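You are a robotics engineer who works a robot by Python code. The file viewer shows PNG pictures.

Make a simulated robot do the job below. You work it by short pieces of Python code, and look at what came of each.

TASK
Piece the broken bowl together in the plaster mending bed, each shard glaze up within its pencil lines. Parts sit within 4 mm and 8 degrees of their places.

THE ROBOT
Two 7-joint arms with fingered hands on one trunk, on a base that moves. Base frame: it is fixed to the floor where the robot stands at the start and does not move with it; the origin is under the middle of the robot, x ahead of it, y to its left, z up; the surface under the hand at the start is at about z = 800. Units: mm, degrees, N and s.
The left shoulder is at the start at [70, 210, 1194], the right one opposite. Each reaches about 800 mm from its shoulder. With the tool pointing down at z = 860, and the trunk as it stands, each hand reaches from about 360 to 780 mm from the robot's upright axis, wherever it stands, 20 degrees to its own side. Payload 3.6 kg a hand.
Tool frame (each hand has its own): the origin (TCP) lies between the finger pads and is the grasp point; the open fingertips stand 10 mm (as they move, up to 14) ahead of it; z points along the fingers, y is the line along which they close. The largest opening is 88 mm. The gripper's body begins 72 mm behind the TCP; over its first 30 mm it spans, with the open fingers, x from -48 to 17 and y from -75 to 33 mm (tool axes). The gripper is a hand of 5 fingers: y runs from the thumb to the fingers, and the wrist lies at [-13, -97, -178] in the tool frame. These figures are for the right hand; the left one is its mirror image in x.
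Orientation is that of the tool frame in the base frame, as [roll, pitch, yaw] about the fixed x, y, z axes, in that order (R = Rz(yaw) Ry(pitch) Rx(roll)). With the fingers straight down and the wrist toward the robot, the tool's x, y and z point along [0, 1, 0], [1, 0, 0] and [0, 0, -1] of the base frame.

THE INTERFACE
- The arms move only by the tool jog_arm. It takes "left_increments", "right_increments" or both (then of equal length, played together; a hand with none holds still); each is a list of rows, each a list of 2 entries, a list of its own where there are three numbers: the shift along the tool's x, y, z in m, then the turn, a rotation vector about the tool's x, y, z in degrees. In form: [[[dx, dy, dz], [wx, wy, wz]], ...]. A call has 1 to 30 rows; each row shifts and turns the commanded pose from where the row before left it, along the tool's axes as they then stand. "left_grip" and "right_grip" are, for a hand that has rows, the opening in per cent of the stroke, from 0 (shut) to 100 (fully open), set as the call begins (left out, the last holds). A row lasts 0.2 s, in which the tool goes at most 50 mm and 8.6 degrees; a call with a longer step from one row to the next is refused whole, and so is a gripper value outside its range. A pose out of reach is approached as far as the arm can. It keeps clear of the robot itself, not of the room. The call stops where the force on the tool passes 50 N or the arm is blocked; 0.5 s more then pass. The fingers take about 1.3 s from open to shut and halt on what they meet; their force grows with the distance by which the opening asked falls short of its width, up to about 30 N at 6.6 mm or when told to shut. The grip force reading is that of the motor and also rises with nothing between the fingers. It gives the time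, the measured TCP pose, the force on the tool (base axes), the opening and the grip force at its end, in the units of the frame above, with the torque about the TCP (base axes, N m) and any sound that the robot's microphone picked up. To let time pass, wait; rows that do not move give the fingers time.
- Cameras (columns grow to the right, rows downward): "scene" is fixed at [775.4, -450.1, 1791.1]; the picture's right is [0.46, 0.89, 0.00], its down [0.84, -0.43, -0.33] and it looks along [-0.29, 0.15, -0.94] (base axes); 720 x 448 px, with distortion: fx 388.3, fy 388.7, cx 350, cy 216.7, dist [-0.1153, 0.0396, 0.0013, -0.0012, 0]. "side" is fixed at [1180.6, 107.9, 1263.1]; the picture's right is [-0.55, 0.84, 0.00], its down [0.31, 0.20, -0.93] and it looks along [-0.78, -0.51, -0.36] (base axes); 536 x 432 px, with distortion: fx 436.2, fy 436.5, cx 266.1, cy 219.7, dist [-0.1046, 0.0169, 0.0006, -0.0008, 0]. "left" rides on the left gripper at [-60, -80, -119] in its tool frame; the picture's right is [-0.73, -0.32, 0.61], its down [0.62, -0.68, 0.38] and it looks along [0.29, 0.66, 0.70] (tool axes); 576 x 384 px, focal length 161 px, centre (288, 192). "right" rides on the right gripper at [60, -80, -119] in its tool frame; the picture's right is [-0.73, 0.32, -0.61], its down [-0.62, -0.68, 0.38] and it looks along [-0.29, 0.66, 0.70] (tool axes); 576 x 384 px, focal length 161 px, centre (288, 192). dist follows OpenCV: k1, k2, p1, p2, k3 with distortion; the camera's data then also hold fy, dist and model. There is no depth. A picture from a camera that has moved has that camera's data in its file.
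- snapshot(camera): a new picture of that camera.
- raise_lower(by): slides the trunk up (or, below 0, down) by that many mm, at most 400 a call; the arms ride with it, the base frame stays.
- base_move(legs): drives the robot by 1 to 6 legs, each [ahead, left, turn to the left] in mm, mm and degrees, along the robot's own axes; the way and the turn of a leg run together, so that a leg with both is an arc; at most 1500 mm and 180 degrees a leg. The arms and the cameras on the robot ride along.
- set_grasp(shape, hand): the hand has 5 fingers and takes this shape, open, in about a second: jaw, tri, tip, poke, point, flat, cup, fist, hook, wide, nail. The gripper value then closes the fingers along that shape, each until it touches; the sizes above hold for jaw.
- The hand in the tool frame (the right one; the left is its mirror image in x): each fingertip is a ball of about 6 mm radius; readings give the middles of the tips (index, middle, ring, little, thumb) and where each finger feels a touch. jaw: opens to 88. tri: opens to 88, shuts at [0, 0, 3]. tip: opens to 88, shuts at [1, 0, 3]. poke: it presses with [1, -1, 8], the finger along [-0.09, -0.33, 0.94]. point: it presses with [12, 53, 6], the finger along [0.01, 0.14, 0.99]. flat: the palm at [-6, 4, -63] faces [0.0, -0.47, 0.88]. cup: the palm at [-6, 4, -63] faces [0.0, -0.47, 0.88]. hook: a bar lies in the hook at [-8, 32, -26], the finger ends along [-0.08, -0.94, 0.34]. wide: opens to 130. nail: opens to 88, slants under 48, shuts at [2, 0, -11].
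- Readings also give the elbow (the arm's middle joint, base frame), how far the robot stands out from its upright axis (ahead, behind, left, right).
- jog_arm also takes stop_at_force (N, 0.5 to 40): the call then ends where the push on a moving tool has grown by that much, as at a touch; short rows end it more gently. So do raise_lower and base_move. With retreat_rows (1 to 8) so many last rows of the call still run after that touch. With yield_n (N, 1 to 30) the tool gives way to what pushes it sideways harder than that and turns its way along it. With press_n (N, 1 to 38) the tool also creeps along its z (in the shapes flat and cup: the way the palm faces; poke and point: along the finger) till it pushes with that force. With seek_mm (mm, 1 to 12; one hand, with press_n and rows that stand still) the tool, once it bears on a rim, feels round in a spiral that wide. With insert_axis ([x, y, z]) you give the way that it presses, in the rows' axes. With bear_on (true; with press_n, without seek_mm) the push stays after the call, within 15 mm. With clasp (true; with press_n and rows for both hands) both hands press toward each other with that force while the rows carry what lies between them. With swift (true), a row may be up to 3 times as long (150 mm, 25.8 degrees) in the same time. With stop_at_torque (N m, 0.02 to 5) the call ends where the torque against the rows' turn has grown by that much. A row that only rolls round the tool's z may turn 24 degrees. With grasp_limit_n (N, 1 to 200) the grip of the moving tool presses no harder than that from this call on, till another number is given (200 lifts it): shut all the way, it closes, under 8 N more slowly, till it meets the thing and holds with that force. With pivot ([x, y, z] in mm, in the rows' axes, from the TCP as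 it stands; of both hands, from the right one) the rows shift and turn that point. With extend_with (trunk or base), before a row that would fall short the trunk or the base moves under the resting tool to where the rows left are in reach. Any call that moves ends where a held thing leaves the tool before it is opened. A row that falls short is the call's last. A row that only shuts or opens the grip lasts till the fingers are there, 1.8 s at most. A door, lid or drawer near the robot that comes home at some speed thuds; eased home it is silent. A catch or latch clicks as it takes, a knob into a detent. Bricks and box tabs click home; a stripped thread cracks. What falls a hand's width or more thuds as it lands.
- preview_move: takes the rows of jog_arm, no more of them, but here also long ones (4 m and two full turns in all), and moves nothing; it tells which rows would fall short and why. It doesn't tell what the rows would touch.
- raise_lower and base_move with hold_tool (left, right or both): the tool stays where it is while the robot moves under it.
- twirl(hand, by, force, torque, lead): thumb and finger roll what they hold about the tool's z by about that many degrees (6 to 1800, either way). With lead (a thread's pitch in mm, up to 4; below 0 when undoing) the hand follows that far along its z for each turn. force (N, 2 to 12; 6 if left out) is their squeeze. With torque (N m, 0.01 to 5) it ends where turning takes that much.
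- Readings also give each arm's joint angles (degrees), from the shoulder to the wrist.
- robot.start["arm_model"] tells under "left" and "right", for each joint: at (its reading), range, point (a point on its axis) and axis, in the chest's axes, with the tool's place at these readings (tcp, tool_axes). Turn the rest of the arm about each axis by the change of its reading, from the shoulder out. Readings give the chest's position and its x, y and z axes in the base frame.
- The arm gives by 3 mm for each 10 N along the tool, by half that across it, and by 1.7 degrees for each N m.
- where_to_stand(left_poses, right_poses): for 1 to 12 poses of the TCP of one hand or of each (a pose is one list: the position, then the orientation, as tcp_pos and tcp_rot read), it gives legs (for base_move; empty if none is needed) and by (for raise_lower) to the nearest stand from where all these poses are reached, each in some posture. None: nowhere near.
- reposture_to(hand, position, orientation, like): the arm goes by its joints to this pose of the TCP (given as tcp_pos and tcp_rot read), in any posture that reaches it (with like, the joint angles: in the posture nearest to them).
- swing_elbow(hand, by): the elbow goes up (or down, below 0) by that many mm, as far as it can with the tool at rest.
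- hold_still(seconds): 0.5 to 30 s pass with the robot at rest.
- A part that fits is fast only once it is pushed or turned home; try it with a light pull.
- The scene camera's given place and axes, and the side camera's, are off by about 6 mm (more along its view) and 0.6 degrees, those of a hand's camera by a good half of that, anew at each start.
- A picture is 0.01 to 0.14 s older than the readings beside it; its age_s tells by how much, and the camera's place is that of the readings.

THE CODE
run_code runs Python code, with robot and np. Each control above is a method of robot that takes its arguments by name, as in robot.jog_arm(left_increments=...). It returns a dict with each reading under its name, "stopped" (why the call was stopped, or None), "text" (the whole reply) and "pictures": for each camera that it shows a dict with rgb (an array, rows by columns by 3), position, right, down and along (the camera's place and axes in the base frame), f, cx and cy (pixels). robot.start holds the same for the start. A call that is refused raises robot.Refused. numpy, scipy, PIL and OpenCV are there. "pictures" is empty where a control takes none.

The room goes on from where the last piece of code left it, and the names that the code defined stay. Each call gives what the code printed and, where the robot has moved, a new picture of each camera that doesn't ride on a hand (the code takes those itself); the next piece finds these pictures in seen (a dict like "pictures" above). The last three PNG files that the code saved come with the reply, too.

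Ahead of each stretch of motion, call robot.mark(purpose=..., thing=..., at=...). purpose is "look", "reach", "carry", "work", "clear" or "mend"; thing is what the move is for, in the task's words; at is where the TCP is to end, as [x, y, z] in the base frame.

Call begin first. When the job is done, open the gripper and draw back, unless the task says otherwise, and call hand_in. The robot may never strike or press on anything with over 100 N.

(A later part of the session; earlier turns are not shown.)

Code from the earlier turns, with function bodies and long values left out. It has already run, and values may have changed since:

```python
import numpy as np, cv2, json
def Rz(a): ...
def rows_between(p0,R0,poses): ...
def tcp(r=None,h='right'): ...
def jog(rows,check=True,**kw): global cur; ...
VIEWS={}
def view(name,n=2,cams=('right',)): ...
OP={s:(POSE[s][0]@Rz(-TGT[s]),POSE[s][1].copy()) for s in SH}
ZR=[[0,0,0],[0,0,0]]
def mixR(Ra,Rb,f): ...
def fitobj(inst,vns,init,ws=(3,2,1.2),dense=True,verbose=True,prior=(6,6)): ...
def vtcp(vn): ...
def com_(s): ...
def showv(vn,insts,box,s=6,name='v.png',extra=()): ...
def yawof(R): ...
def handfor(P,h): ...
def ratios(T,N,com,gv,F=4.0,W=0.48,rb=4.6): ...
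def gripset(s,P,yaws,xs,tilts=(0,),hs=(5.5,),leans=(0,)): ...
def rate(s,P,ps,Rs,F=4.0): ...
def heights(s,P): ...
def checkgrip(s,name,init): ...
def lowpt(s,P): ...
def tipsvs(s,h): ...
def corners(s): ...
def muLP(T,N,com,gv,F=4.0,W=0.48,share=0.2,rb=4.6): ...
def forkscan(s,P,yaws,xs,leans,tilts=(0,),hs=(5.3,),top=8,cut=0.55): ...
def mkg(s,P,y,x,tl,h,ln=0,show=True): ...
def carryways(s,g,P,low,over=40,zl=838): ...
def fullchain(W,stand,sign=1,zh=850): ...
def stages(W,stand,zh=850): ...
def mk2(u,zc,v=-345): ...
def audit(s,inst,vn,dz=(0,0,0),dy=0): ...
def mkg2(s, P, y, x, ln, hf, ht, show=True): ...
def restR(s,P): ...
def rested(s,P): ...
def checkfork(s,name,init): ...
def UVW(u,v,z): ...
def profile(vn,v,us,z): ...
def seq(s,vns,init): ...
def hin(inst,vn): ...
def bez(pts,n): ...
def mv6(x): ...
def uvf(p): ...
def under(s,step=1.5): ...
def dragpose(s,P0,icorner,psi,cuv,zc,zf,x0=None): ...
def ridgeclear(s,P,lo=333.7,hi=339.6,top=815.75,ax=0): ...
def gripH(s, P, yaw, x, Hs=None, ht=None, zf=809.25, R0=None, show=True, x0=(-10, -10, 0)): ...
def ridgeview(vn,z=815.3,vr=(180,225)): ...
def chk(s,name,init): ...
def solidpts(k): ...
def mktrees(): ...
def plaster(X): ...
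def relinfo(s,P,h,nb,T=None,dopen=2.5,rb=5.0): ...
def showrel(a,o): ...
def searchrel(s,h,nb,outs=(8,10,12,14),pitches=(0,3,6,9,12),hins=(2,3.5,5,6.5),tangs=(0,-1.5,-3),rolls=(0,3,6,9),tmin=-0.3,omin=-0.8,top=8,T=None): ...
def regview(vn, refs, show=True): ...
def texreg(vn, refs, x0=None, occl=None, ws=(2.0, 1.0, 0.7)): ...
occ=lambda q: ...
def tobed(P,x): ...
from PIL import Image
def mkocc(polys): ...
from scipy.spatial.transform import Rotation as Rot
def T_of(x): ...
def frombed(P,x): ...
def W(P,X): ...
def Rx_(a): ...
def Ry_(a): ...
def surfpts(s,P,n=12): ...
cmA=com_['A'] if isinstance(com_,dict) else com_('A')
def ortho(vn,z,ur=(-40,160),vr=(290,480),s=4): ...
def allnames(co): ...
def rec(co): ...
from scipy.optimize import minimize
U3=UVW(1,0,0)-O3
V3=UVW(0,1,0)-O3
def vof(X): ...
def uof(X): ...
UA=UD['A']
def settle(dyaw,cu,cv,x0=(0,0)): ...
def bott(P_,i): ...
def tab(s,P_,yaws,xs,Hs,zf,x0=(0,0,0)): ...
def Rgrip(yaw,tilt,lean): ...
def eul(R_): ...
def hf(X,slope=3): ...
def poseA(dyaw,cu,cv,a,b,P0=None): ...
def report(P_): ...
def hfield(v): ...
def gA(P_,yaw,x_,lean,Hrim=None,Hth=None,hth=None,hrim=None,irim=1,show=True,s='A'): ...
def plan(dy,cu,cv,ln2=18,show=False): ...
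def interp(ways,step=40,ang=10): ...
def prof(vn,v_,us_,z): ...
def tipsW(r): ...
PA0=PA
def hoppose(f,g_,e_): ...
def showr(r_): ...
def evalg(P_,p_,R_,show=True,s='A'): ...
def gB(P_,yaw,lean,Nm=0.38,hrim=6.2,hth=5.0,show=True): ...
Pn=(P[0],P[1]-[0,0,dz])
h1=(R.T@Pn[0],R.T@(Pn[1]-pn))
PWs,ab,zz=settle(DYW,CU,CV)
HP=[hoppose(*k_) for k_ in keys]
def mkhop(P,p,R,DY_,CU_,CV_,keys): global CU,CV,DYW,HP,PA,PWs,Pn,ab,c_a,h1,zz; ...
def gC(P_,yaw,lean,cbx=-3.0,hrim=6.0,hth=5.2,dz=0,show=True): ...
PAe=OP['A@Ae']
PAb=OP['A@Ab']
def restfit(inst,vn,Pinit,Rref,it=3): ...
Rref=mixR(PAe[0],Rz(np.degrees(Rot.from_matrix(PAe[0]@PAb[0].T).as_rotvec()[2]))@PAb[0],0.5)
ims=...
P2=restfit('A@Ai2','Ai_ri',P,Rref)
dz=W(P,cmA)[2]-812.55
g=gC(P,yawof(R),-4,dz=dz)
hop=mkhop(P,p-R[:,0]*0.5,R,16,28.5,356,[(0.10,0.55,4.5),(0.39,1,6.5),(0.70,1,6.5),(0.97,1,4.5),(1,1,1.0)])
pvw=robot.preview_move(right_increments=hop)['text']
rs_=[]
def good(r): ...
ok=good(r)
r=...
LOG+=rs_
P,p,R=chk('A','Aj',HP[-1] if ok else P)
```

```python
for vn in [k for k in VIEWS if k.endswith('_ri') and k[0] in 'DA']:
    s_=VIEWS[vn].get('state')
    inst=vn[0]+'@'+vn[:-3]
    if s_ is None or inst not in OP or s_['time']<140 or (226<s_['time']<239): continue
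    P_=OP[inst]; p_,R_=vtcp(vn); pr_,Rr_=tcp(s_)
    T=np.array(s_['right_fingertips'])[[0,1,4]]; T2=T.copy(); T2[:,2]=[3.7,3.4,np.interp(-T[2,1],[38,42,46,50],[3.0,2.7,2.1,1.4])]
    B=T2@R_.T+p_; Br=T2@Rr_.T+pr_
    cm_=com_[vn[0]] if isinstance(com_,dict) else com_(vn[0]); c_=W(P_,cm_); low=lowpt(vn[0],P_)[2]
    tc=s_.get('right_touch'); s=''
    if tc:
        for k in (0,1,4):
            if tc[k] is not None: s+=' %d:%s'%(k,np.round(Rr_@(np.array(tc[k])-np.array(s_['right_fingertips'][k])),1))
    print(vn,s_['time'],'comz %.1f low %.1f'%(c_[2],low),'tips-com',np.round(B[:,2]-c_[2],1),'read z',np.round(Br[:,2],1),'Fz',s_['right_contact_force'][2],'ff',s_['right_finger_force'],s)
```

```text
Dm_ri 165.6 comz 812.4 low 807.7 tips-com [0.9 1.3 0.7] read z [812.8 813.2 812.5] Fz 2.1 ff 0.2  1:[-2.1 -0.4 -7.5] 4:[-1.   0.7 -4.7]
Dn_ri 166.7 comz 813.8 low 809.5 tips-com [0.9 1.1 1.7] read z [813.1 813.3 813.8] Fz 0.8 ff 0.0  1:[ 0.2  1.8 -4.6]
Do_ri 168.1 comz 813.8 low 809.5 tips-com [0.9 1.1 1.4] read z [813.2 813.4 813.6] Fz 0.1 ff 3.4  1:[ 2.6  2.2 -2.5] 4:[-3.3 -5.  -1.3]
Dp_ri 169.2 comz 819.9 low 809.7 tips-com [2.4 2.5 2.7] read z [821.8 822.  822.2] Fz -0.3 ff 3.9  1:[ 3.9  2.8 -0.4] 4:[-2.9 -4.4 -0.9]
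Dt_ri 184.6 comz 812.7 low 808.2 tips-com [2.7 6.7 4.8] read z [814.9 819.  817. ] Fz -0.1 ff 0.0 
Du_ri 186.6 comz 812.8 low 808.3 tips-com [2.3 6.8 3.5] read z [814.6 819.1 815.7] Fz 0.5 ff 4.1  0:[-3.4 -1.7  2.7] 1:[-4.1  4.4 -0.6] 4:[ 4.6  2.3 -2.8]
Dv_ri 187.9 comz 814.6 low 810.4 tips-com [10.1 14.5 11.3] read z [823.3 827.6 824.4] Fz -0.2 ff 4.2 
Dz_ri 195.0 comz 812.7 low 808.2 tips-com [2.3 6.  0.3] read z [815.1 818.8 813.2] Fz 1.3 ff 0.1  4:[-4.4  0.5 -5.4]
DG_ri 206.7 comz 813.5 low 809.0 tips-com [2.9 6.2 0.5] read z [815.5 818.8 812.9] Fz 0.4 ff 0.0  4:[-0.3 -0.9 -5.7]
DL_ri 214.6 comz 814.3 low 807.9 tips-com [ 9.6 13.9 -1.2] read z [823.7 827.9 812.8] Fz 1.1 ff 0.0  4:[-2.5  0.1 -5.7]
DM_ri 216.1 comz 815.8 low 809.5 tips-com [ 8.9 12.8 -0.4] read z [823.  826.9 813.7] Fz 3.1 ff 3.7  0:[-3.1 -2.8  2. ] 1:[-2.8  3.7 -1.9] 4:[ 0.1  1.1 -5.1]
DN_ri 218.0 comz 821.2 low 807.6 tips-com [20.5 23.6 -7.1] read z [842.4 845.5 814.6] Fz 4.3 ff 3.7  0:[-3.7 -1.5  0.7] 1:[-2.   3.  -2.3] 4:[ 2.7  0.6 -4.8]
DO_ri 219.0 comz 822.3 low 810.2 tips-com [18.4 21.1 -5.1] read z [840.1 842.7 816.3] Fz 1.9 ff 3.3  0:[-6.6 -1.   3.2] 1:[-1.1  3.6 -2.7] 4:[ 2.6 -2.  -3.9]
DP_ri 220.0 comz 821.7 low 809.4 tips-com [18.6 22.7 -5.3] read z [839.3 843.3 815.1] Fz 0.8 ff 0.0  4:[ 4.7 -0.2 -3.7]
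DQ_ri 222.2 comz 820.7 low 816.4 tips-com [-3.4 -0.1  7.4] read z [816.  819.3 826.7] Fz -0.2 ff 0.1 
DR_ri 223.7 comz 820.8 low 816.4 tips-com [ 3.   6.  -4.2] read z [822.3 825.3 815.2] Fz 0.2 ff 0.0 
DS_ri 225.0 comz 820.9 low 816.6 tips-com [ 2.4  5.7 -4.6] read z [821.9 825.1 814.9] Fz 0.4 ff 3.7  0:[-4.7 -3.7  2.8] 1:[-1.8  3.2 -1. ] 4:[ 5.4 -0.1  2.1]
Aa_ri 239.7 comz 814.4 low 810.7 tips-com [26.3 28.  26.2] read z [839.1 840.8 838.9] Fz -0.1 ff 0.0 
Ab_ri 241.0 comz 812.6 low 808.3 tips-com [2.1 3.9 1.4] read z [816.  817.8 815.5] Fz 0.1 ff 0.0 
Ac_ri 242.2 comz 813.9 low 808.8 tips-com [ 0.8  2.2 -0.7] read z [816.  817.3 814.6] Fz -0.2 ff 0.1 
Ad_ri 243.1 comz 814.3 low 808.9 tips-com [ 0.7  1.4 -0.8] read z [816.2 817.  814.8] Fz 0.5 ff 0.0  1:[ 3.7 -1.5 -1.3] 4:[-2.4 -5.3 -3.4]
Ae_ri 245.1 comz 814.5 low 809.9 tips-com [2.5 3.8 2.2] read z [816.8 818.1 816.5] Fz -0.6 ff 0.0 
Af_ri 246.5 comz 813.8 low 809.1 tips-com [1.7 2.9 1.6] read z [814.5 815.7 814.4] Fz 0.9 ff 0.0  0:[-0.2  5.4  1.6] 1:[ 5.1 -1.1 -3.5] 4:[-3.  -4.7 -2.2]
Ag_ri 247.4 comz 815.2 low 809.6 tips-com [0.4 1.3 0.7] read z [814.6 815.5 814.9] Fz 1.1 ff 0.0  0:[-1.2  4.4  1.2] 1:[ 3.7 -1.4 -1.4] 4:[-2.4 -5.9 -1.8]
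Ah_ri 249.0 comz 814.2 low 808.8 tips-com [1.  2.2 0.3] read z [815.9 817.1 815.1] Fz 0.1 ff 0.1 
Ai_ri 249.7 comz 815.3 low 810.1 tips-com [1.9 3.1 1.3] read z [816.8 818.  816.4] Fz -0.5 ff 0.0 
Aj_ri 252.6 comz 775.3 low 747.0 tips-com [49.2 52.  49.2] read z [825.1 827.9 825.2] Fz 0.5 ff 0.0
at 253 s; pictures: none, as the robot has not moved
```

```python
best=[]
for du,dv_,dyw in ((0,0,0),(-2,2,0),(2,-2,3),(-3,0,3),(0,3,-3),(3,3,0)):
    c_=W(Pn,cmA)+du*U3+dv_*V3+[0,0,1.2]; R_=Rz(dyw)@Pn[0]
    fitobj('A@Aj',['Aj_ri'],(R_,c_-R_@cmA),ws=(4,2.5,1.5,1.0)); P=OP['A@Aj']
    print(np.round(uvf(W(P,cmA)),1),np.round(np.degrees(Rot.from_matrix(P[0]@Pn[0].T).as_rotvec()),1)); best.append(P)
```

```text
A@Aj edges {'Aj_ri': 63} dense ['Aj_ri'] sd [0.13 0.1  0.22 0.23 0.24 0.09]
[ 76.7 358.7 812.7] [ 1.   0.3 -1.8]
A@Aj edges {'Aj_ri': 63} dense ['Aj_ri'] sd [0.14 0.1  0.22 0.23 0.25 0.09]
[ 76.6 358.7 812.8] [ 0.8  0.3 -1.9]
A@Aj edges {'Aj_ri': 53} dense ['Aj_ri'] sd [0.17 0.12 0.27 0.24 0.26 0.09]
[ 77.1 358.1 814. ] [-0.1 -0.2 -2.3]
A@Aj edges {'Aj_ri': 64} dense ['Aj_ri'] sd [0.13 0.1  0.22 0.22 0.24 0.09]
[ 76.6 358.7 812.7] [ 1.   0.3 -1.8]
A@Aj edges {'Aj_ri': 9} dense ['Aj_ri'] sd [0.46 0.27 0.83 0.7  1.4  0.68]
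[ 86.  361.  818.8] [-1.2  0.6 -1.9]
A@Aj edges {'Aj_ri': 15} dense ['Aj_ri'] sd [0.83 0.63 1.54 1.2  1.44 0.35]
[ 88.1 358.  821.2] [1.8 1.9 0.5]
at 253 s; pictures: none, as the robot has not moved
```

```python
P=best[0]; OP['A@Aj']=P; PAj=rested('A',P)[0]
p,R=vtcp('Aj_ri'); pr_,Rr_=tcp(); print(p-pr_)
yw0=np.degrees(Rot.from_matrix(PAj[0]@PA0[0].T).as_rotvec()[2]); print('shard turned',yw0)
g1=gC(PAj,-126.5+yw0,-3,cbx=-3.2,hrim=6.2,hth=4.1)
tg=(g1['p']+g1['R'][:,1]*0.8,g1['R'])
pm=(p+pr_)/2
ways=[(pm+[0,0,1.5]+(tg[0]-pm)*[0.15,0.15,0],mixR(R,tg[1],0.15)),(pm+[0,0,1.5]+(tg[0]-pm)*[0.5,0.5,0],mixR(R,tg[1],0.5)),(pm+[0,0,0.5]+(tg[0]-pm)*[0.85,0.85,0],mixR(R,tg[1],0.85)),(tg[0]+[0,0,9],tg[1]),(tg[0]+[0,0,4.5],tg[1]),(tg[0]+[0,0,1.8],tg[1])]
rows=rows_between(pm,R,ways); print(np.round(np.array(rows).reshape(len(rows),6)*[1e3,1e3,1e3,1,1,1],1))
robot.mark(purpose='mend',thing='grip on the last shard (A)',at=[float(v) for v in tg[0]])
r=robot.jog_arm(right_increments=rows,right_grip=90); LOG.append(r); cur=r; showr(r)
print(tipsW(r)[0][:,2])
P,p,R=chk('A','Ak',PAj); _=evalg(P,p,R)
showv('Ak_ri',['A@Ak'],(200,170,340,310),s=8,name='v.png')
```

```text
[ 0.62 -0.97 -0.67]
shard turned 10.047394083565356
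yaw -116.5 lean -3 tilt 2.7 cost 0.00 Y [ 38.4  40.5 -42.8] H [0.5 5.9 5.4] [[-0.49, -0.73, -0.48], [0.8, -0.58, 0.14], [0.03, 0.94, 0.34]] com [  2.4 -11.7   4.2] h [6.2 7.4 4.1] u [74. 58. 80.] corner top [-0.9 38.9 -0.8] bot [-3.2 37.2  4.2]
[[ 0.9 -0.1 -1.7 -0.1  1.   0.5]
 [ 2.6 -0.4 -0.4 -0.2  2.4  1.2]
 [ 2.8 -0.5  0.7 -0.2  2.4  1.2]
 [ 1.3 -0.4  2.6 -0.1  1.   0.5]
 [ 0.2 -0.2  4.5  0.   0.   0. ]
 [ 0.1 -0.1  2.7  0.   0.   0. ]]
254.2 None [311.2, -475.3, 820.1] [177.2, 2.9, -26.7] w 80.6 ff 0.1 F [0.4, 0.2, 0.5] [[6.8, 46.0, 4.2], [-7.1, 45.0, 2.8], [0.2, -46.3, 2.7]] None []
[817.81 819.86 815.14]
A@Ak edges {'Ak_ri': 63} dense ['Ak_ri'] sd [0.13 0.09 0.2  0.22 0.23 0.08]
tcp [ 310.56 -475.5   819.54] Y [ 37.2  38.  -42. ] H [-0.1  4.9  2.7] [[-0.5, -0.74, -0.46], [0.9, -0.31, 0.31], [0.03, 0.94, 0.33]] com [  2.  -12.5   5.5] | COM uv [ 74.4 357.5 813.3] tilt [ 0.8  0.3 -0. ] low 809.0 thumb z 815.4
Y [ 37.7  39.9 -43.1] H [-0.3  5.   3.4] [[-0.51, -0.75, -0.42], [0.79, -0.59, 0.17], [0.03, 0.95, 0.33]] com [  2.  -12.5   5.5] h [8.4 9.5 6.3] u [72. 56. 78.] corner top [-1.3 38.   0. ] bot [-3.6 36.4  5. ]
at 254 s; pictures: scene, side, v.png
```

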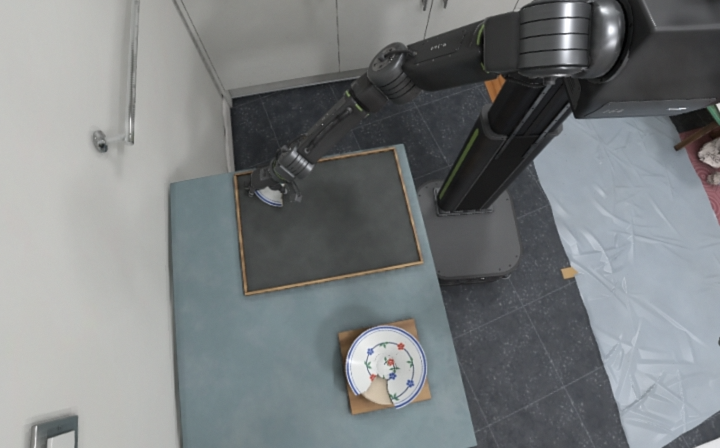

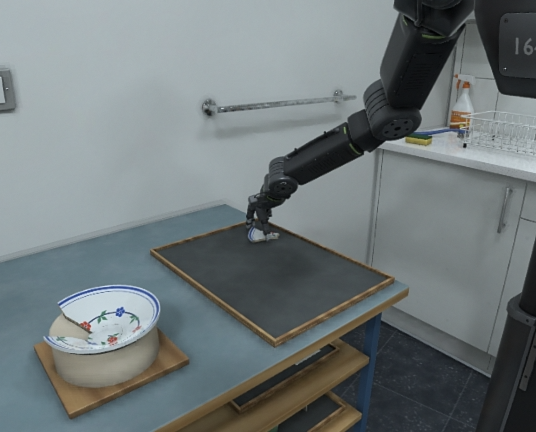

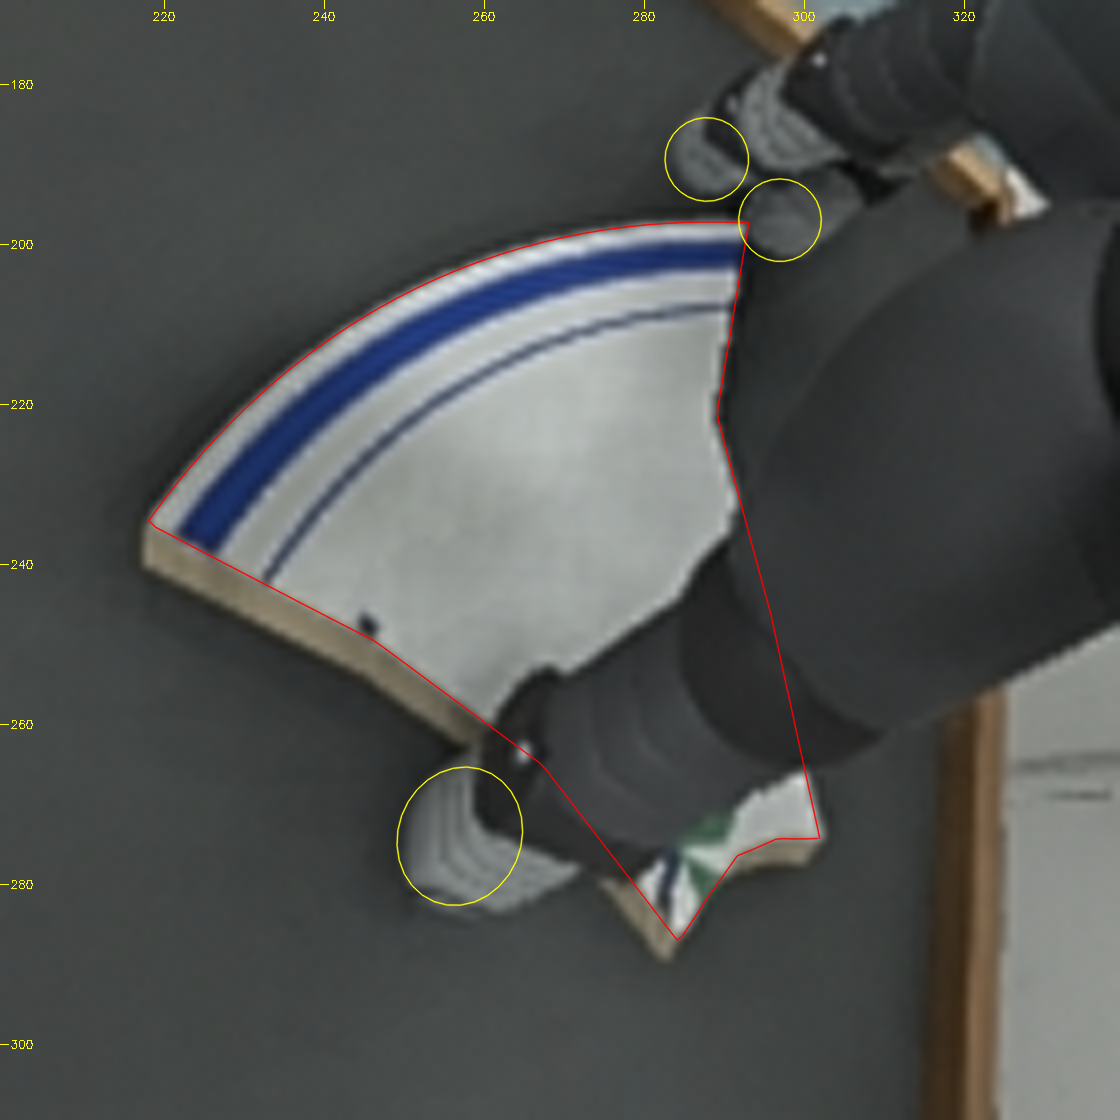

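```python
d_=R.T@np.array([0,0,-2.5])
r=robot.jog_arm(right_increments=[[[float(v) for v in d_*0.6e-3],[0,0,0]],[[float(v) for v in d_*0.4e-3],[0,0,0]],ZR,ZR]); LOG.append(r); cur=r; showr(r)
print(tipsW(r)[0][:,2],r.get('right_mean force'))
P,p,R=chk('A','Al',P); _=evalg(P,p,R)
```

```text
255.1 None [311.2, -476.5, 818.3] [177.3, 2.9, -26.6] w 80.6 ff 0.1 F [0.9, -1.3, 1.0] [[6.8, 46.0, 4.2], [-7.1, 45.0, 2.8], [0.2, -46.3, 2.7]] [None, None, None, None, [0.1, -48.0, 7.3]] []
[815.93 817.98 813.42] [-0.04, 0.13, 0.8]
A@Al edges {'Al_ri': 62} dense ['Al_ri'] sd [0.14 0.1  0.2  0.22 0.25 0.09]
tcp [ 310.09 -476.8   817.15] Y [ 34.9  38.5 -43.2] H [2.8 7.  5.5] [[-0.49, -0.74, -0.46], [0.81, -0.57, -0.15], [0.03, 0.95, 0.32]] com [  2.  -12.9   3.1] | COM uv [ 74.5 358.4 813.4] tilt [ 1.1  0.  -0. ] low 809.0 thumb z 812.9
Y [ 35.5  39.6 -44.3] H [2.6 7.3 6.1] [[-0.49, -0.74, -0.46], [0.72, -0.66, -0.21], [0.02, 0.97, 0.25]] com [  2.  -12.9   3.1] h [5.9 7.2 3.8] u [72. 56. 78.] corner top [-1.4 37.5 -2.7] bot [-3.7 35.9  2.2]
at 255 s; pictures: scene, side
```

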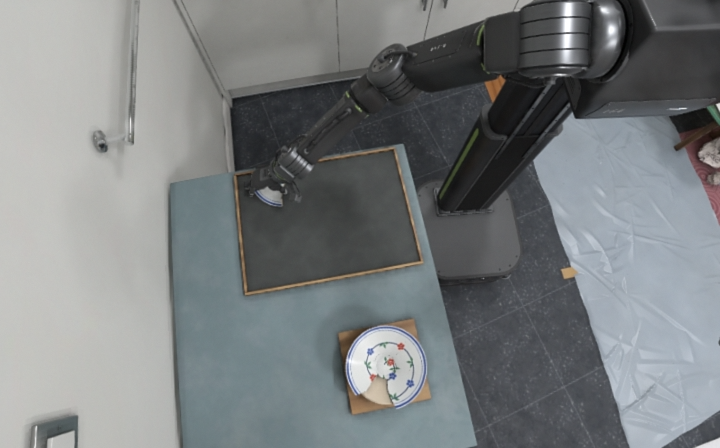

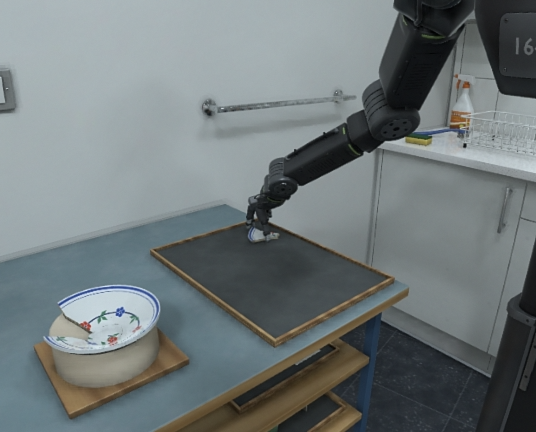

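```python
Pq=rested('A',P)[0]; Pq=(Pq[0],Pq[1]-R[:,1]*1.5); pq=p+[0,0,0.0]
hop=mkhop(Pq,pq,R,15,28.5,355,[(0.14,0.6,5.5),(0.52,1,7),(0.88,1,6),(1,1,1.5)])
print(report(PWs)); print(np.round(np.array(hop).reshape(len(hop),6)*[1e3,1e3,1e3,1,1,1],1))
pvw=robot.preview_move(right_increments=hop)['text']; assert pvw.startswith('every row')
robot.mark(purpose='carry',thing='last shard (A): prop its narrow end on the tray frame for a firm grip',at=[float(v) for v in handfor(HP[-1],h1)[0]])
rs_=[]
r=robot.jog_arm(right_increments=[ZR],right_grip=61,grasp_limit_n=5.0); rs_.append(r)
def good(r):
    tc=r.get('right_touch'); return bool(tc) and tc[4] is not None and tc[0] is not None and r['right_finger_force']>2.0 and r['right_fingertips'][1][1]>24 and r['right_fingertips'][0][1]>28
if not good(r):
    r=robot.jog_arm(right_increments=[ZR]); rs_.append(r)
ok=good(r)
if ok: r=robot.jog_arm(right_increments=hop); rs_.append(r)
LOG+=rs_; cur=r
for r_ in rs_: showr(r_)
print(ok)
P,p,R=chk('A','Am',HP[-1] if ok and not r['stopped'] else P)
_=evalg(P,p,R)
showv('Am_ri',['A@Am'],(200,150,400,330),s=6,name='v.png')
```

```text
cR u28 h8.6 thL u20 h7.0 cL u65 h6.3 thR u8 h7.9 inR u-21 h16.9 inL u-7 h15.8
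[[ -5.9   1.4  -7.2   0.1  -3.9  -2.3]
 [-16.1   1.7  -0.7   0.1  -2.4  -5.8]
 [-14.9  -0.2   3.7  -0.3   0.3  -5.4]
 [ -4.3  -0.6   5.3  -0.1   0.1  -1.8]]
256.6 None [310.5, -476.0, 816.9] [177.5, 2.9, -26.6] w 64.5 ff 4.8 F [0.7, 0.4, 3.3] [[7.2, 39.7, 3.3], [-7.9, 34.9, 3.8], [0.2, -39.6, 2.5]] [[5.4, 35.6, 2.2], [-3.8, 33.2, 5.2], None, None, [0.9, -41.3, 6.8]] []
258.0 None [271.8, -463.5, 820.9] [179.3, 9.1, -11.8] w 62.2 ff 5.2 F [1.4, -0.4, 0.9] [[7.8, 38.2, 2.9], [-7.8, 34.4, 2.7], [0.8, -39.1, 3.1]] [[5.0, 35.9, 2.4], [-3.8, 33.9, 3.5], None, None, [0.4, -32.9, 4.1]] []
True
A@Am edges {'Am_ri': 22} dense ['Am_ri'] sd [2.86 2.47 4.63 2.67 3.32 0.77]
tcp [ 271.6  -462.48  822.12] Y [-190. -190.  190.] H [ 33.3   3.6 -70.7] [[0.1, 0.97, 0.23], [-0.22, 0.96, 0.19], [-0.14, -0.96, 0.24]] com [-15.8  12.9  41. ] | COM uv [  8.8 383.5 784.3] tilt [ -3.8 -17.4   0. ] low 771.3 thumb z 822.1
Y [-190. -190.  190.] H [ 33.    4.2 -70.7] [[0.09, 0.97, 0.23], [-0.22, 0.96, 0.19], [-0.14, -0.96, 0.24]] com [-15.8  12.9  41. ] h [ 6.3  2.6 19.1] u [19.  4. 47.] corner top [-19.   63.1  33.6] bot [-22.3  61.5  38. ]
at 258 s; pictures: scene, side, v.png
```

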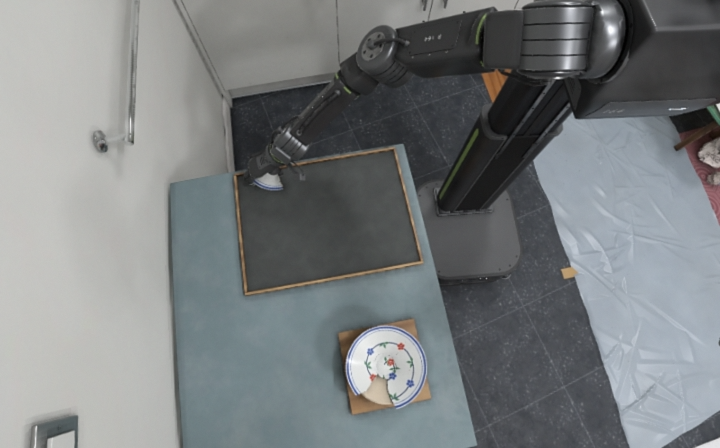

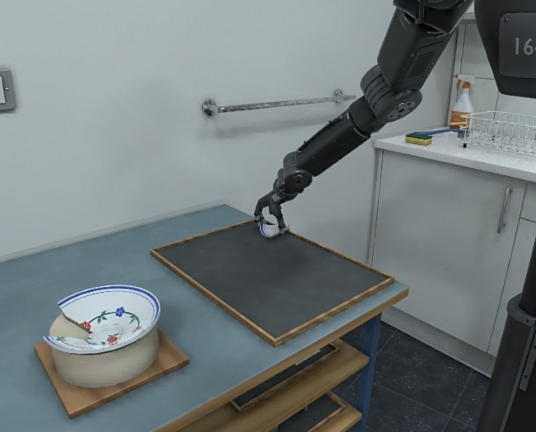

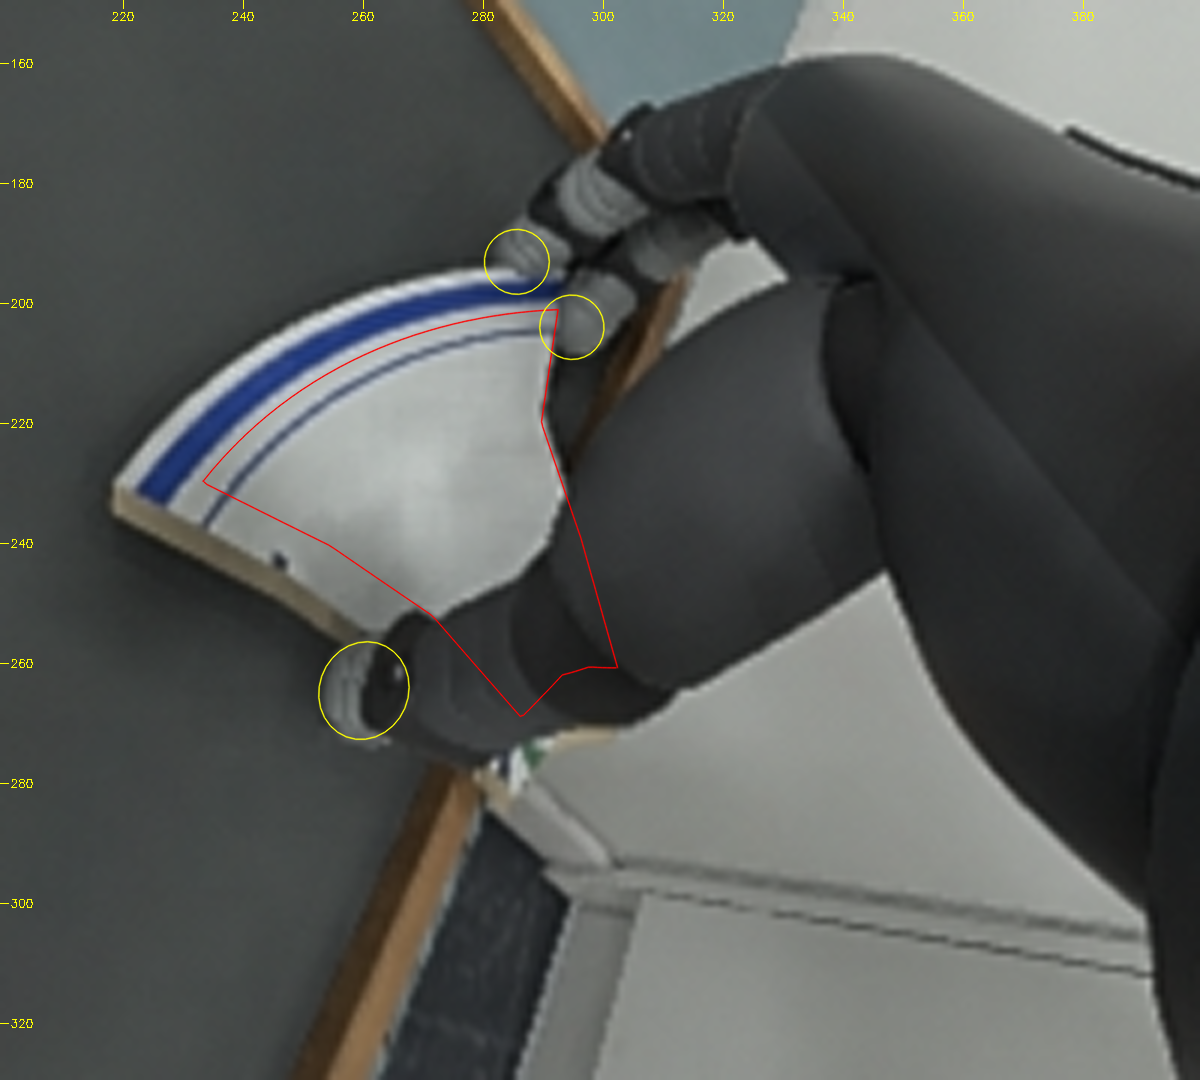

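```python
def inhand_fit(inst,vn,h,offs=((0,0,0),),ws=(3,2,1.2)):
    p_,R_=vtcp(vn); out=[]
    for o_ in offs:
        P0=(R_@h[0],p_+R_@(h[1]+np.array(o_,float)))
        fitobj(inst,[vn],P0,ws=ws); P_=OP[inst]; out.append(P_)
        print('  ',np.round(uvf(W(P_,cmA)),1),end=' '); evalg(P_,p_,R_)
    return out
hAl=(vtcp('Al_ri')[1].T@OP['A@Al'][0],vtcp('Al_ri')[1].T@(OP['A@Al'][1]-vtcp('Al_ri')[0]))
outs=inhand_fit('A@Am','Am_ri',hAl,offs=((0,3,0),(0.5,4,0.7),(0,3,1.5)),ws=(2,1.2,1.0))
showv('Am_ri',['A@Am'],(200,170,340,310),s=8,name='v.png')
```

```text
A@Am edges {'Am_ri': 49} dense ['Am_ri'] sd [0.2  0.22 0.35 0.33 0.31 0.07]
   [ 31.9 357.4 818.1] Y [ 38.4  37.1 -41.5] H [4.2 8.9 4.5] [[-0.49, -0.75, -0.44], [0.89, -0.32, -0.32], [0.03, 0.96, 0.29]] com [  3.9 -10.6   3.3] h [ 8.8 11.5 10.4] u [40. 25. 25.] corner top [ 0.4 39.7 -3.9] bot [-1.8 38.3  1.2]
A@Am edges {'Am_ri': 49} dense ['Am_ri'] sd [0.2  0.21 0.34 0.32 0.31 0.07]
   [ 31.9 357.4 818.1] Y [ 38.4  37.2 -41.5] H [4.1 8.8 4.5] [[-0.49, -0.75, -0.44], [0.89, -0.32, -0.31], [0.03, 0.96, 0.29]] com [  3.9 -10.6   3.3] h [ 8.8 11.5 10.4] u [40. 25. 25.] corner top [ 0.4 39.7 -3.9] bot [-1.8 38.3  1.2]
A@Am edges {'Am_ri': 49} dense ['Am_ri'] sd [0.2  0.21 0.34 0.32 0.31 0.07]
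   [ 31.9 357.4 818.1] Y [ 38.4  37.2 -41.5] H [4.1 8.8 4.5] [[-0.49, -0.75, -0.44], [0.89, -0.32, -0.31], [0.03, 0.96, 0.29]] com [  3.9 -10.6   3.3] h [ 8.8 11.5 10.4] u [40. 25. 25.] corner top [ 0.4 39.7 -3.9] bot [-1.8 38.3  1.2]
at 258 s; pictures: v.png
```

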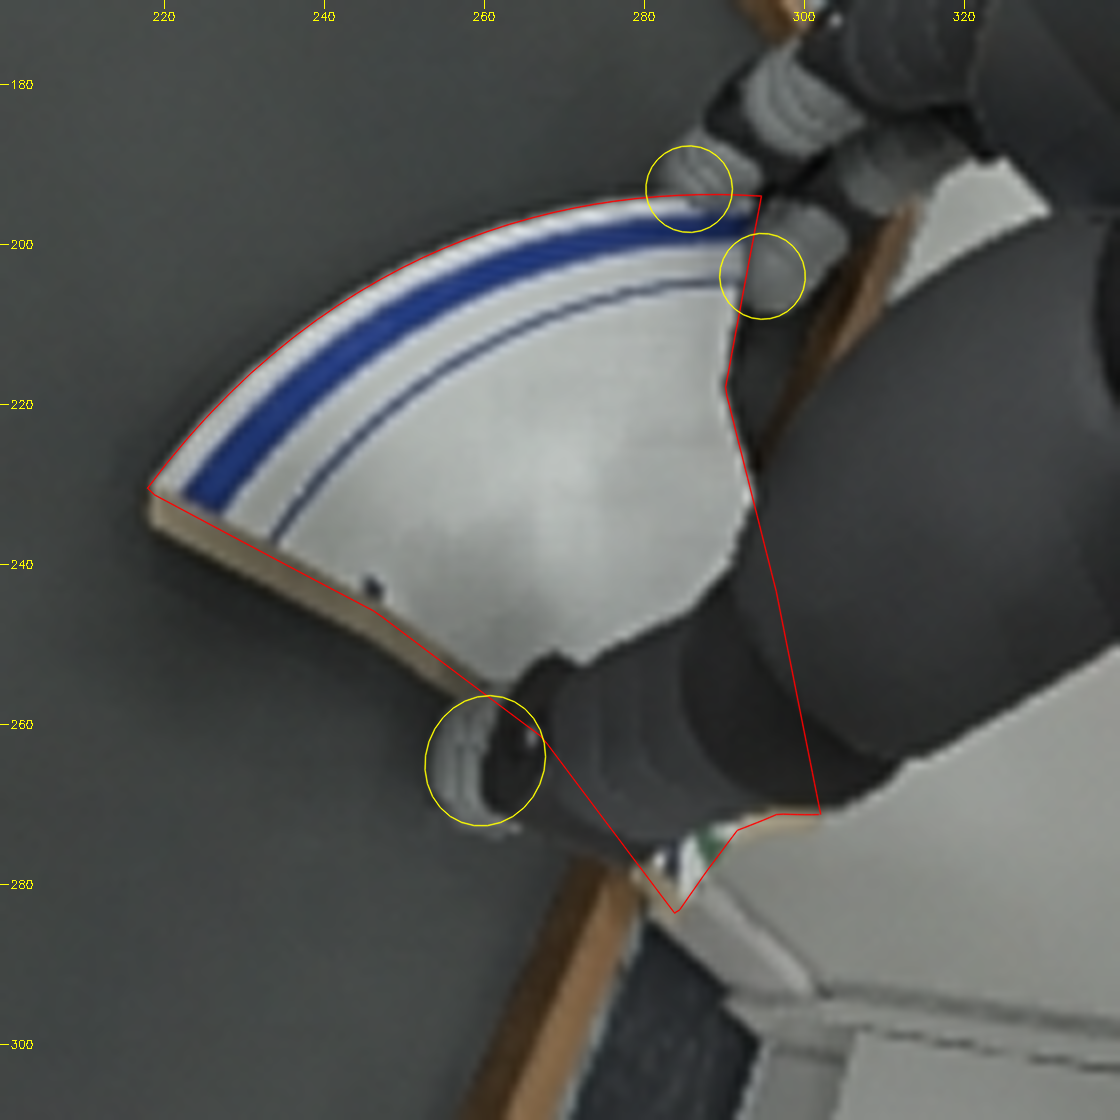

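```python
P=outs[0]; p,R=vtcp('Am_ri'); pr_,Rr_=tcp(); print('view-reading',p-pr_)
for v_ in (285,300):
    print(v_,[int(c_[0]) for c_ in prof('Am_ri',v_,np.arange(-6,12,1.0),815.3+1.0)])
X=W(P,UA); cl=X[:,2]-hf(X); m_=uof(X)<7; print('clear frame %.1f floor %.1f'%(cl[m_].min(),cl[~m_].min()), report(P))
PA=PA0; dyn=np.degrees(Rot.from_matrix(P[0]@PA0[0].T).as_rotvec()); print(dyn)
for cu in (31,27,24,22):
    P_,ab,zz=settle(dyn[2],cu,356); print(cu,np.round(ab,1),round(zz,1),report(P_),np.round(np.degrees(Rot.from_matrix(P_[0]@P[0].T).as_rotvec())@np.array([U3,V3,[0,0,1]]).T,1))
```

```text
view-reading [-0.2   1.02  1.22]
285 [50, 51, 57, 91, 111, 122, 131, 135, 134, 127, 98, 65, 63, 61, 58, 54, 55, 55]
300 [45, 47, 57, 76, 85, 126, 134, 136, 136, 128, 100, 66, 60, 60, 60, 52, 55, 55]
clear frame 1.4 floor 3.1  cR u31 h12.8 thL u24 h7.9 cL u68 h7.9 thR u12 h10.3 inR u-18 h17.4 inL u-4 h15.9
[ 2.01  4.89 24.91]
31 [ 3.2 -5.8] 815.8  cR u30 h7.3 thL u23 h7.4 cL u68 h7.5 thR u11 h7.1 inR u-19 h16.3 inL u-5 h16.0 [ 3.8 -0.6 -0.2]
27 [ 2.1 -6.7] 816.1  cR u26 h8.5 thL u19 h7.3 cL u63 h6.5 thR u7 h7.9 inR u-23 h17.2 inL u-9 h16.2 [ 2.7 -1.5 -0.1]
24 [ 1.7 -7.3] 816.3  cR u23 h9.0 thL u16 h7.4 cL u60 h6.1 thR u4 h2.0 inR u-26 h17.8 inL u-12 h16.6 [ 2.3 -2.1 -0.1]
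22 [ 1.3 -7.8] 816.5  cR u21 h9.5 thL u14 h7.5 cL u58 h5.8 thR u2 h2.5 inR u-28 h18.4 inL u-14 h16.9 [ 2.  -2.5 -0.1]
at 258 s; pictures: none, as the robot has not moved
```

```python
dzv=1.1
Pm=(P[0],P[1]-[0,0,dzv]); pm=p-[0,0,dzv]; hm=(R.T@Pm[0],R.T@(Pm[1]-pm)); cm_uv=uvf(W(Pm,cmA))
PW,ab,zz=settle(dyn[2],cm_uv[0]-0.5,cm_uv[1]-0.5); print(np.round(ab,1),report(PW))
lay=handfor((PW[0],PW[1]+[0,0,0.3]),hm)
rows1=rows_between(pm,R,[(pm+(lay[0]-pm)*0.6,mixR(R,lay[1],0.6)),lay]); print(np.round(np.array(rows1).reshape(-1,6)*[1e3,1e3,1e3,1,1,1],1))
_=evalg(PW,*lay)
for ln in (-4,-7,-10):
    g2=gC(PW,yawof(lay[1])-1.0,ln,cbx=-3.0,hrim=6.3,hth=4.5)
    print('   shift',np.round(lay[1].T@(g2['p']-lay[0]),1),np.round(np.degrees(Rot.from_matrix(lay[1].T@g2['R']).as_rotvec()),1))
```

```text
[ 2.2 -6. ]  cR u31 h8.1 thL u23 h6.9 cL u68 h6.6 thR u11 h7.4 inR u-19 h16.3 inL u-4 h15.5
[[-0.1 -0.1  0.9  1.7 -0.3 -0.2]
 [-0.1 -0.1  0.6  1.1 -0.2 -0.1]]
Y [ 38.7  37.3 -41.4] H [3.9 8.6 4.1] [[-0.49, -0.75, -0.44], [0.91, -0.32, -0.27], [0.03, 0.96, 0.29]] com [  3.9 -10.6   3.6] h [ 4.3  7.2 10. ] u [40. 24. 25.] corner top [ 0.5 39.7 -3.6] bot [-1.8 38.3  1.5]
yaw -102.7 lean -4 tilt 2.6 cost 0.00 Y [ 38.1  40.5 -42.5] H [1.2 7.7 9.1] [[-0.46, -0.7, -0.55], [0.84, -0.53, -0.14], [-0.01, 0.93, -0.36]] com [  1.3 -11.4   1.3] h [6.3 7.8 4.5] u [41. 26. 28.] corner top [-0.2 39.4 -2. ] bot [-3.  37.6  2.6]
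   shift [2.1 0.7 1.5] [-4.6  5.7  1.6]
yaw -102.7 lean -7 tilt 2.9 cost 0.00 Y [ 38.1  40.6 -42.5] H [1.2 7.  9.1] [[-0.49, -0.69, -0.52], [0.84, -0.54, -0.04], [-0.02, 0.94, -0.35]] com [  1.2 -11.4   1.4] h [6.3 8.6 4.5] u [41. 26. 28.] corner top [-0.5 39.4 -1.6] bot [-3.  37.6  3.2]
   shift [2.3 0.7 1.3] [-4.9  2.7  1.7]
yaw -102.7 lean -10 tilt 3.1 cost 0.00 Y [ 38.1  40.6 -42.5] H [1.2 6.3 9. ] [[-0.52, -0.69, -0.5], [0.84, -0.54, 0.06], [-0.04, 0.94, -0.34]] com [  1.1 -11.4   1.5] h [6.3 9.4 4.5] u [41. 26. 28.] corner top [-0.7 39.4 -1.2] bot [-3.  37.6  3.7]
   shift [2.5 0.6 1.1] [-5.1 -0.3  1.9]
at 258 s; pictures: none, as the robot has not moved
```

```python
mid=(pm+(lay[0]-pm)*0.65,mixR(R,lay[1],0.65))
r=robot.jog_arm(right_increments=rows_between(pm,R,[mid])); LOG.append(r); cur=r; showr(r)
g2=gC(PW,yawof(lay[1])-1.0,-8,cbx=-3.0,hrim=6.6,hth=5.2)
tg=(g2['p'],g2['R'])
ways=[(mid[0]+(tg[0]-mid[0])*f_,mixR(mid[1],tg[1],f_)) for f_ in (0.03,0.35,0.75,1.0)]
rows=rows_between(mid[0],mid[1],ways); print(np.round(np.array(rows).reshape(-1,6)*[1e3,1e3,1e3,1,1,1],1))
robot.mark(purpose='reach',thing='last shard (A): thumb under its raised edge',at=[float(v) for v in tg[0]])
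r=robot.jog_arm(right_increments=rows+[ZR],right_grip=86); LOG.append(r); cur=r; showr(r); print(tipsW(r)[0][:,2])
_=view('An')
outs=inhand_fit('A@An','An_ri',g2['hand'],offs=((0,0,0),(0,2,0.5),(1.5,0,-0.5)),ws=(3,2,1.2,1.0))
showv('An_ri',['A@An'],(200,170,340,310),s=8,name='v.png')
```

```text
258.8 None [271.2, -462.3, 820.6] [-178.7, 9.7, -11.4] w 62.0 ff 4.7 F [1.8, 0.5, 1.5] [[7.8, 38.2, 2.9], [-7.8, 34.4, 2.7], [-0.5, -39.8, 1.7]] [[4.5, 35.9, 1.8], [-3.3, 33.2, 3.2], None, None, [0.1, -34.1, 4.0]] []
yaw -102.7 lean -8 tilt 2.7 cost 0.00 Y [ 38.4  40.6 -42.8] H [0.9 6.5 8.5] [[-0.5, -0.7, -0.51], [0.84, -0.54, 0.05], [-0.02, 0.97, -0.23]] com [  1.2 -11.4   2. ] h [6.6 9.1 5.2] u [41. 26. 28.] corner top [-0.6 39.4 -1.2] bot [-3.  37.6  3.7]
[[ 0.1  0.   0.  -0.1  0.   0. ]
 [ 0.7  0.2  0.4 -1.2  0.5  0.5]
 [ 0.9  0.2  0.5 -1.5  0.6  0.7]
 [ 0.6  0.1  0.3 -0.9  0.4  0.4]]
260.3 None [272.0, -464.5, 817.6] [177.0, 8.1, -13.2] w 73.5 ff 0.1 F [0.2, 0.0, 0.2] [[7.6, 44.4, 3.3], [-7.1, 44.5, 1.9], [-0.1, -45.4, 1.9]] None []
[815.57 819.03 813.38]
A@An edges {'An_ri': 55} dense ['An_ri'] sd [0.21 0.22 0.41 0.38 0.31 0.08]
   [ 32.1 359.4 816.1] Y [ 37.1  37.1 -41.5] H [ 5.4 10.1  8. ] [[-0.49, -0.73, -0.48], [0.68, -0.32, -0.66], [0.0, 0.99, -0.16]] com [  1.5 -10.1   0.7] h [5.7 8.2 4.2] u [41. 26. 28.] corner top [-0.1 40.4 -5.6] bot [-2.7 38.9 -0.7]
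A@An edges {'An_ri': 55} dense ['An_ri'] sd [0.21 0.22 0.41 0.38 0.31 0.08]
   [ 32.1 359.4 816.1] Y [ 37.1  37.1 -41.5] H [ 5.4 10.1  8. ] [[-0.49, -0.73, -0.48], [0.68, -0.32, -0.66], [0.0, 0.99, -0.16]] com [  1.5 -10.1   0.7] h [5.7 8.2 4.2] u [41. 26. 28.] corner top [-0.1 40.4 -5.6] bot [-2.7 38.9 -0.7]
A@An edges {'An_ri': 53} dense ['An_ri'] sd [0.21 0.22 0.42 0.41 0.32 0.08]
   [ 32.1 359.4 816.1] Y [ 37.1  37.  -41.5] H [ 5.4 10.2  8. ] [[-0.49, -0.73, -0.48], [0.68, -0.32, -0.66], [-0.0, 0.98, -0.18]] com [  1.5 -10.2   0.7] h [5.7 8.2 4.2] u [41. 26. 28.] corner top [-0.1 40.4 -5.7] bot [-2.6 38.9 -0.8]
at 260 s; pictures: scene, side, v.png
```

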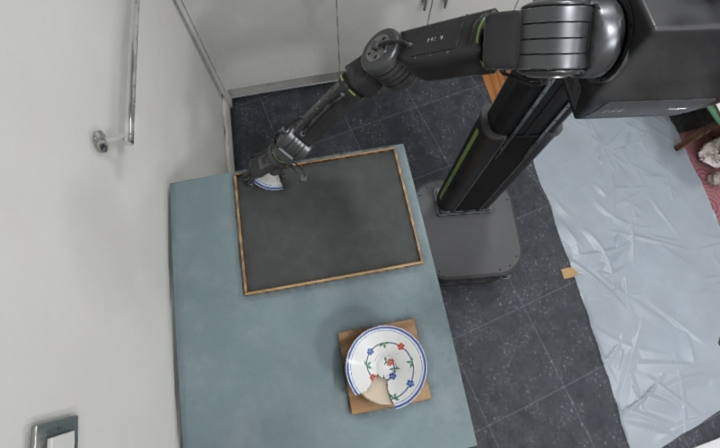

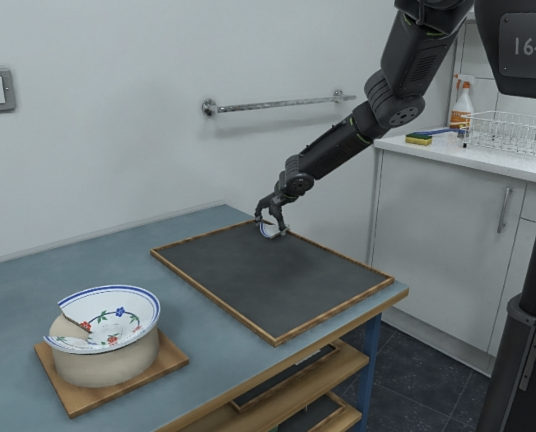

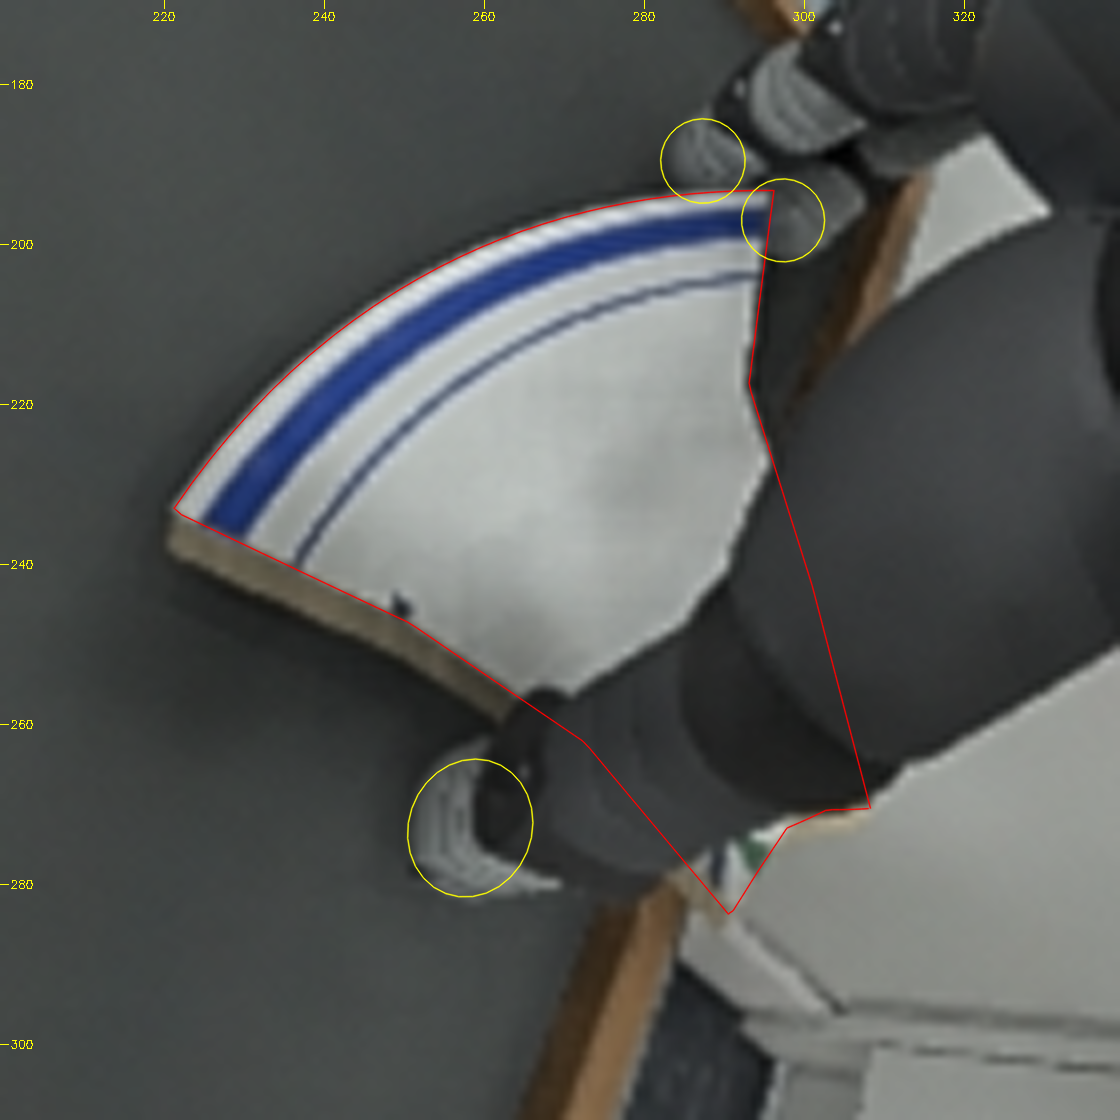

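```python
_=view('Ao',n=4)
print(VIEWS['Ao_ri']['state']['time'], np.abs(VIEWS['Ao_ri']['f32']-VIEWS['An_ri']['f32'])[180:290,210:320].mean())
P=outs[0]; p,R=vtcp('An_ri'); hn=(R.T@P[0],R.T@(P[1]-p)); print(p-tcp()[0], vtcp('Ao_ri')[0]-tcp()[0])
o2=inhand_fit('A@Ao','Ao_ri',hn,offs=((0,0,0),(-0.7,0.8,1.5)),ws=(2,1.2,1.0))
def tilts(P_,dy_):
    rv=Rot.from_matrix(P_[0]@(Rz(dy_)@PA0[0]).T).as_rotvec(); return np.degrees([rv@U3,rv@V3,rv[2]])
dy_=np.degrees(Rot.from_matrix(P[0]@PA0[0].T).as_rotvec()[2]); print(dy_,tilts(P,dy_))
cuv=uvf(W(P,cmA)); P_,ab,zz=settle(dy_,cuv[0],cuv[1]); print('settle',ab,zz,report(P_))
for a_ in np.arange(-4,5,1.0):
    o=minimize(lambda b:poseA(dy_,cuv[0],cuv[1],a_,b[0])[1],[-6],method='Nelder-Mead'); P_,z_=poseA(dy_,cuv[0],cuv[1],a_,o.x[0])
    print(a_,np.round(o.x,1),'z %.2f'%z_,report(P_))
```

```text
260.3 5.0512395
[ 1.    0.17 -0.11] [ 1.    0.17 -0.11]
A@Ao edges {'Ao_ri': 54} dense ['Ao_ri'] sd [0.18 0.19 0.28 0.29 0.32 0.08]
   [ 32.1 359.5 815.8] Y [ 37.1  37.2 -41.5] H [ 5.5 10.3  7.6] [[-0.52, -0.71, -0.48], [0.67, -0.32, -0.67], [0.01, 1.0, -0.08]] com [  1.5 -10.    1. ] h [5.7 8.2 4.2] u [41. 26. 28.] corner top [-0.3 40.4 -5.8] bot [-2.8 38.9 -0.9]
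A@Ao edges {'Ao_ri': 54} dense ['Ao_ri'] sd [0.18 0.19 0.28 0.29 0.32 0.08]
   [ 32.1 359.5 815.8] Y [ 37.1  37.2 -41.5] H [ 5.5 10.3  7.6] [[-0.52, -0.71, -0.48], [0.67, -0.32, -0.67], [0.01, 1.0, -0.08]] com [  1.5 -10.    1. ] h [5.7 8.2 4.2] u [41. 26. 28.] corner top [-0.3 40.4 -5.8] bot [-2.8 38.9 -0.9]
25.109658850954556 [-1.64 -7.03  0.03]
settle [ 2.37 -5.86] 815.7133712789523  cR u31 h7.8 thL u24 h6.9 cL u69 h6.8 thR u12 h7.2 inR u-18 h16.2 inL u-4 h15.5
-4.0 [-7.8] z 816.40  cR u32 h14.0 thL u24 h5.1 cL u68 h2.7 thR u12 h10.4 inR u-18 h17.4 inL u-4 h14.1
-3.0 [-7.6] z 816.20  cR u32 h12.9 thL u24 h5.3 cL u68 h3.2 thR u12 h9.8 inR u-18 h17.2 inL u-4 h14.2
-2.0 [-7.3] z 816.03  cR u32 h11.9 thL u24 h5.5 cL u68 h3.8 thR u12 h9.3 inR u-18 h16.9 inL u-4 h14.4
-1.0 [-7.] z 815.90  cR u32 h10.9 thL u24 h5.8 cL u68 h4.4 thR u12 h8.8 inR u-18 h16.7 inL u-4 h14.6
0.0 [-6.7] z 815.80  cR u32 h10.0 thL u24 h6.1 cL u68 h5.1 thR u12 h8.3 inR u-18 h16.5 inL u-4 h14.8
1.0 [-6.4] z 815.74  cR u32 h9.0 thL u24 h6.4 cL u68 h5.8 thR u12 h7.8 inR u-18 h16.4 inL u-4 h15.1
2.0 [-6.] z 815.72  cR u32 h8.2 thL u24 h6.8 cL u68 h6.6 thR u12 h7.4 inR u-18 h16.2 inL u-4 h15.4
3.0 [-5.6] z 815.73  cR u31 h7.3 thL u24 h7.2 cL u69 h7.4 thR u12 h7.0 inR u-18 h16.1 inL u-4 h15.7
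4.0 [-5.2] z 815.79  cR u31 h6.5 thL u24 h7.6 cL u69 h8.3 thR u12 h6.6 inR u-18 h16.0 inL u-4 h16.0
at 260 s; pictures: none, as the robot has not moved
```

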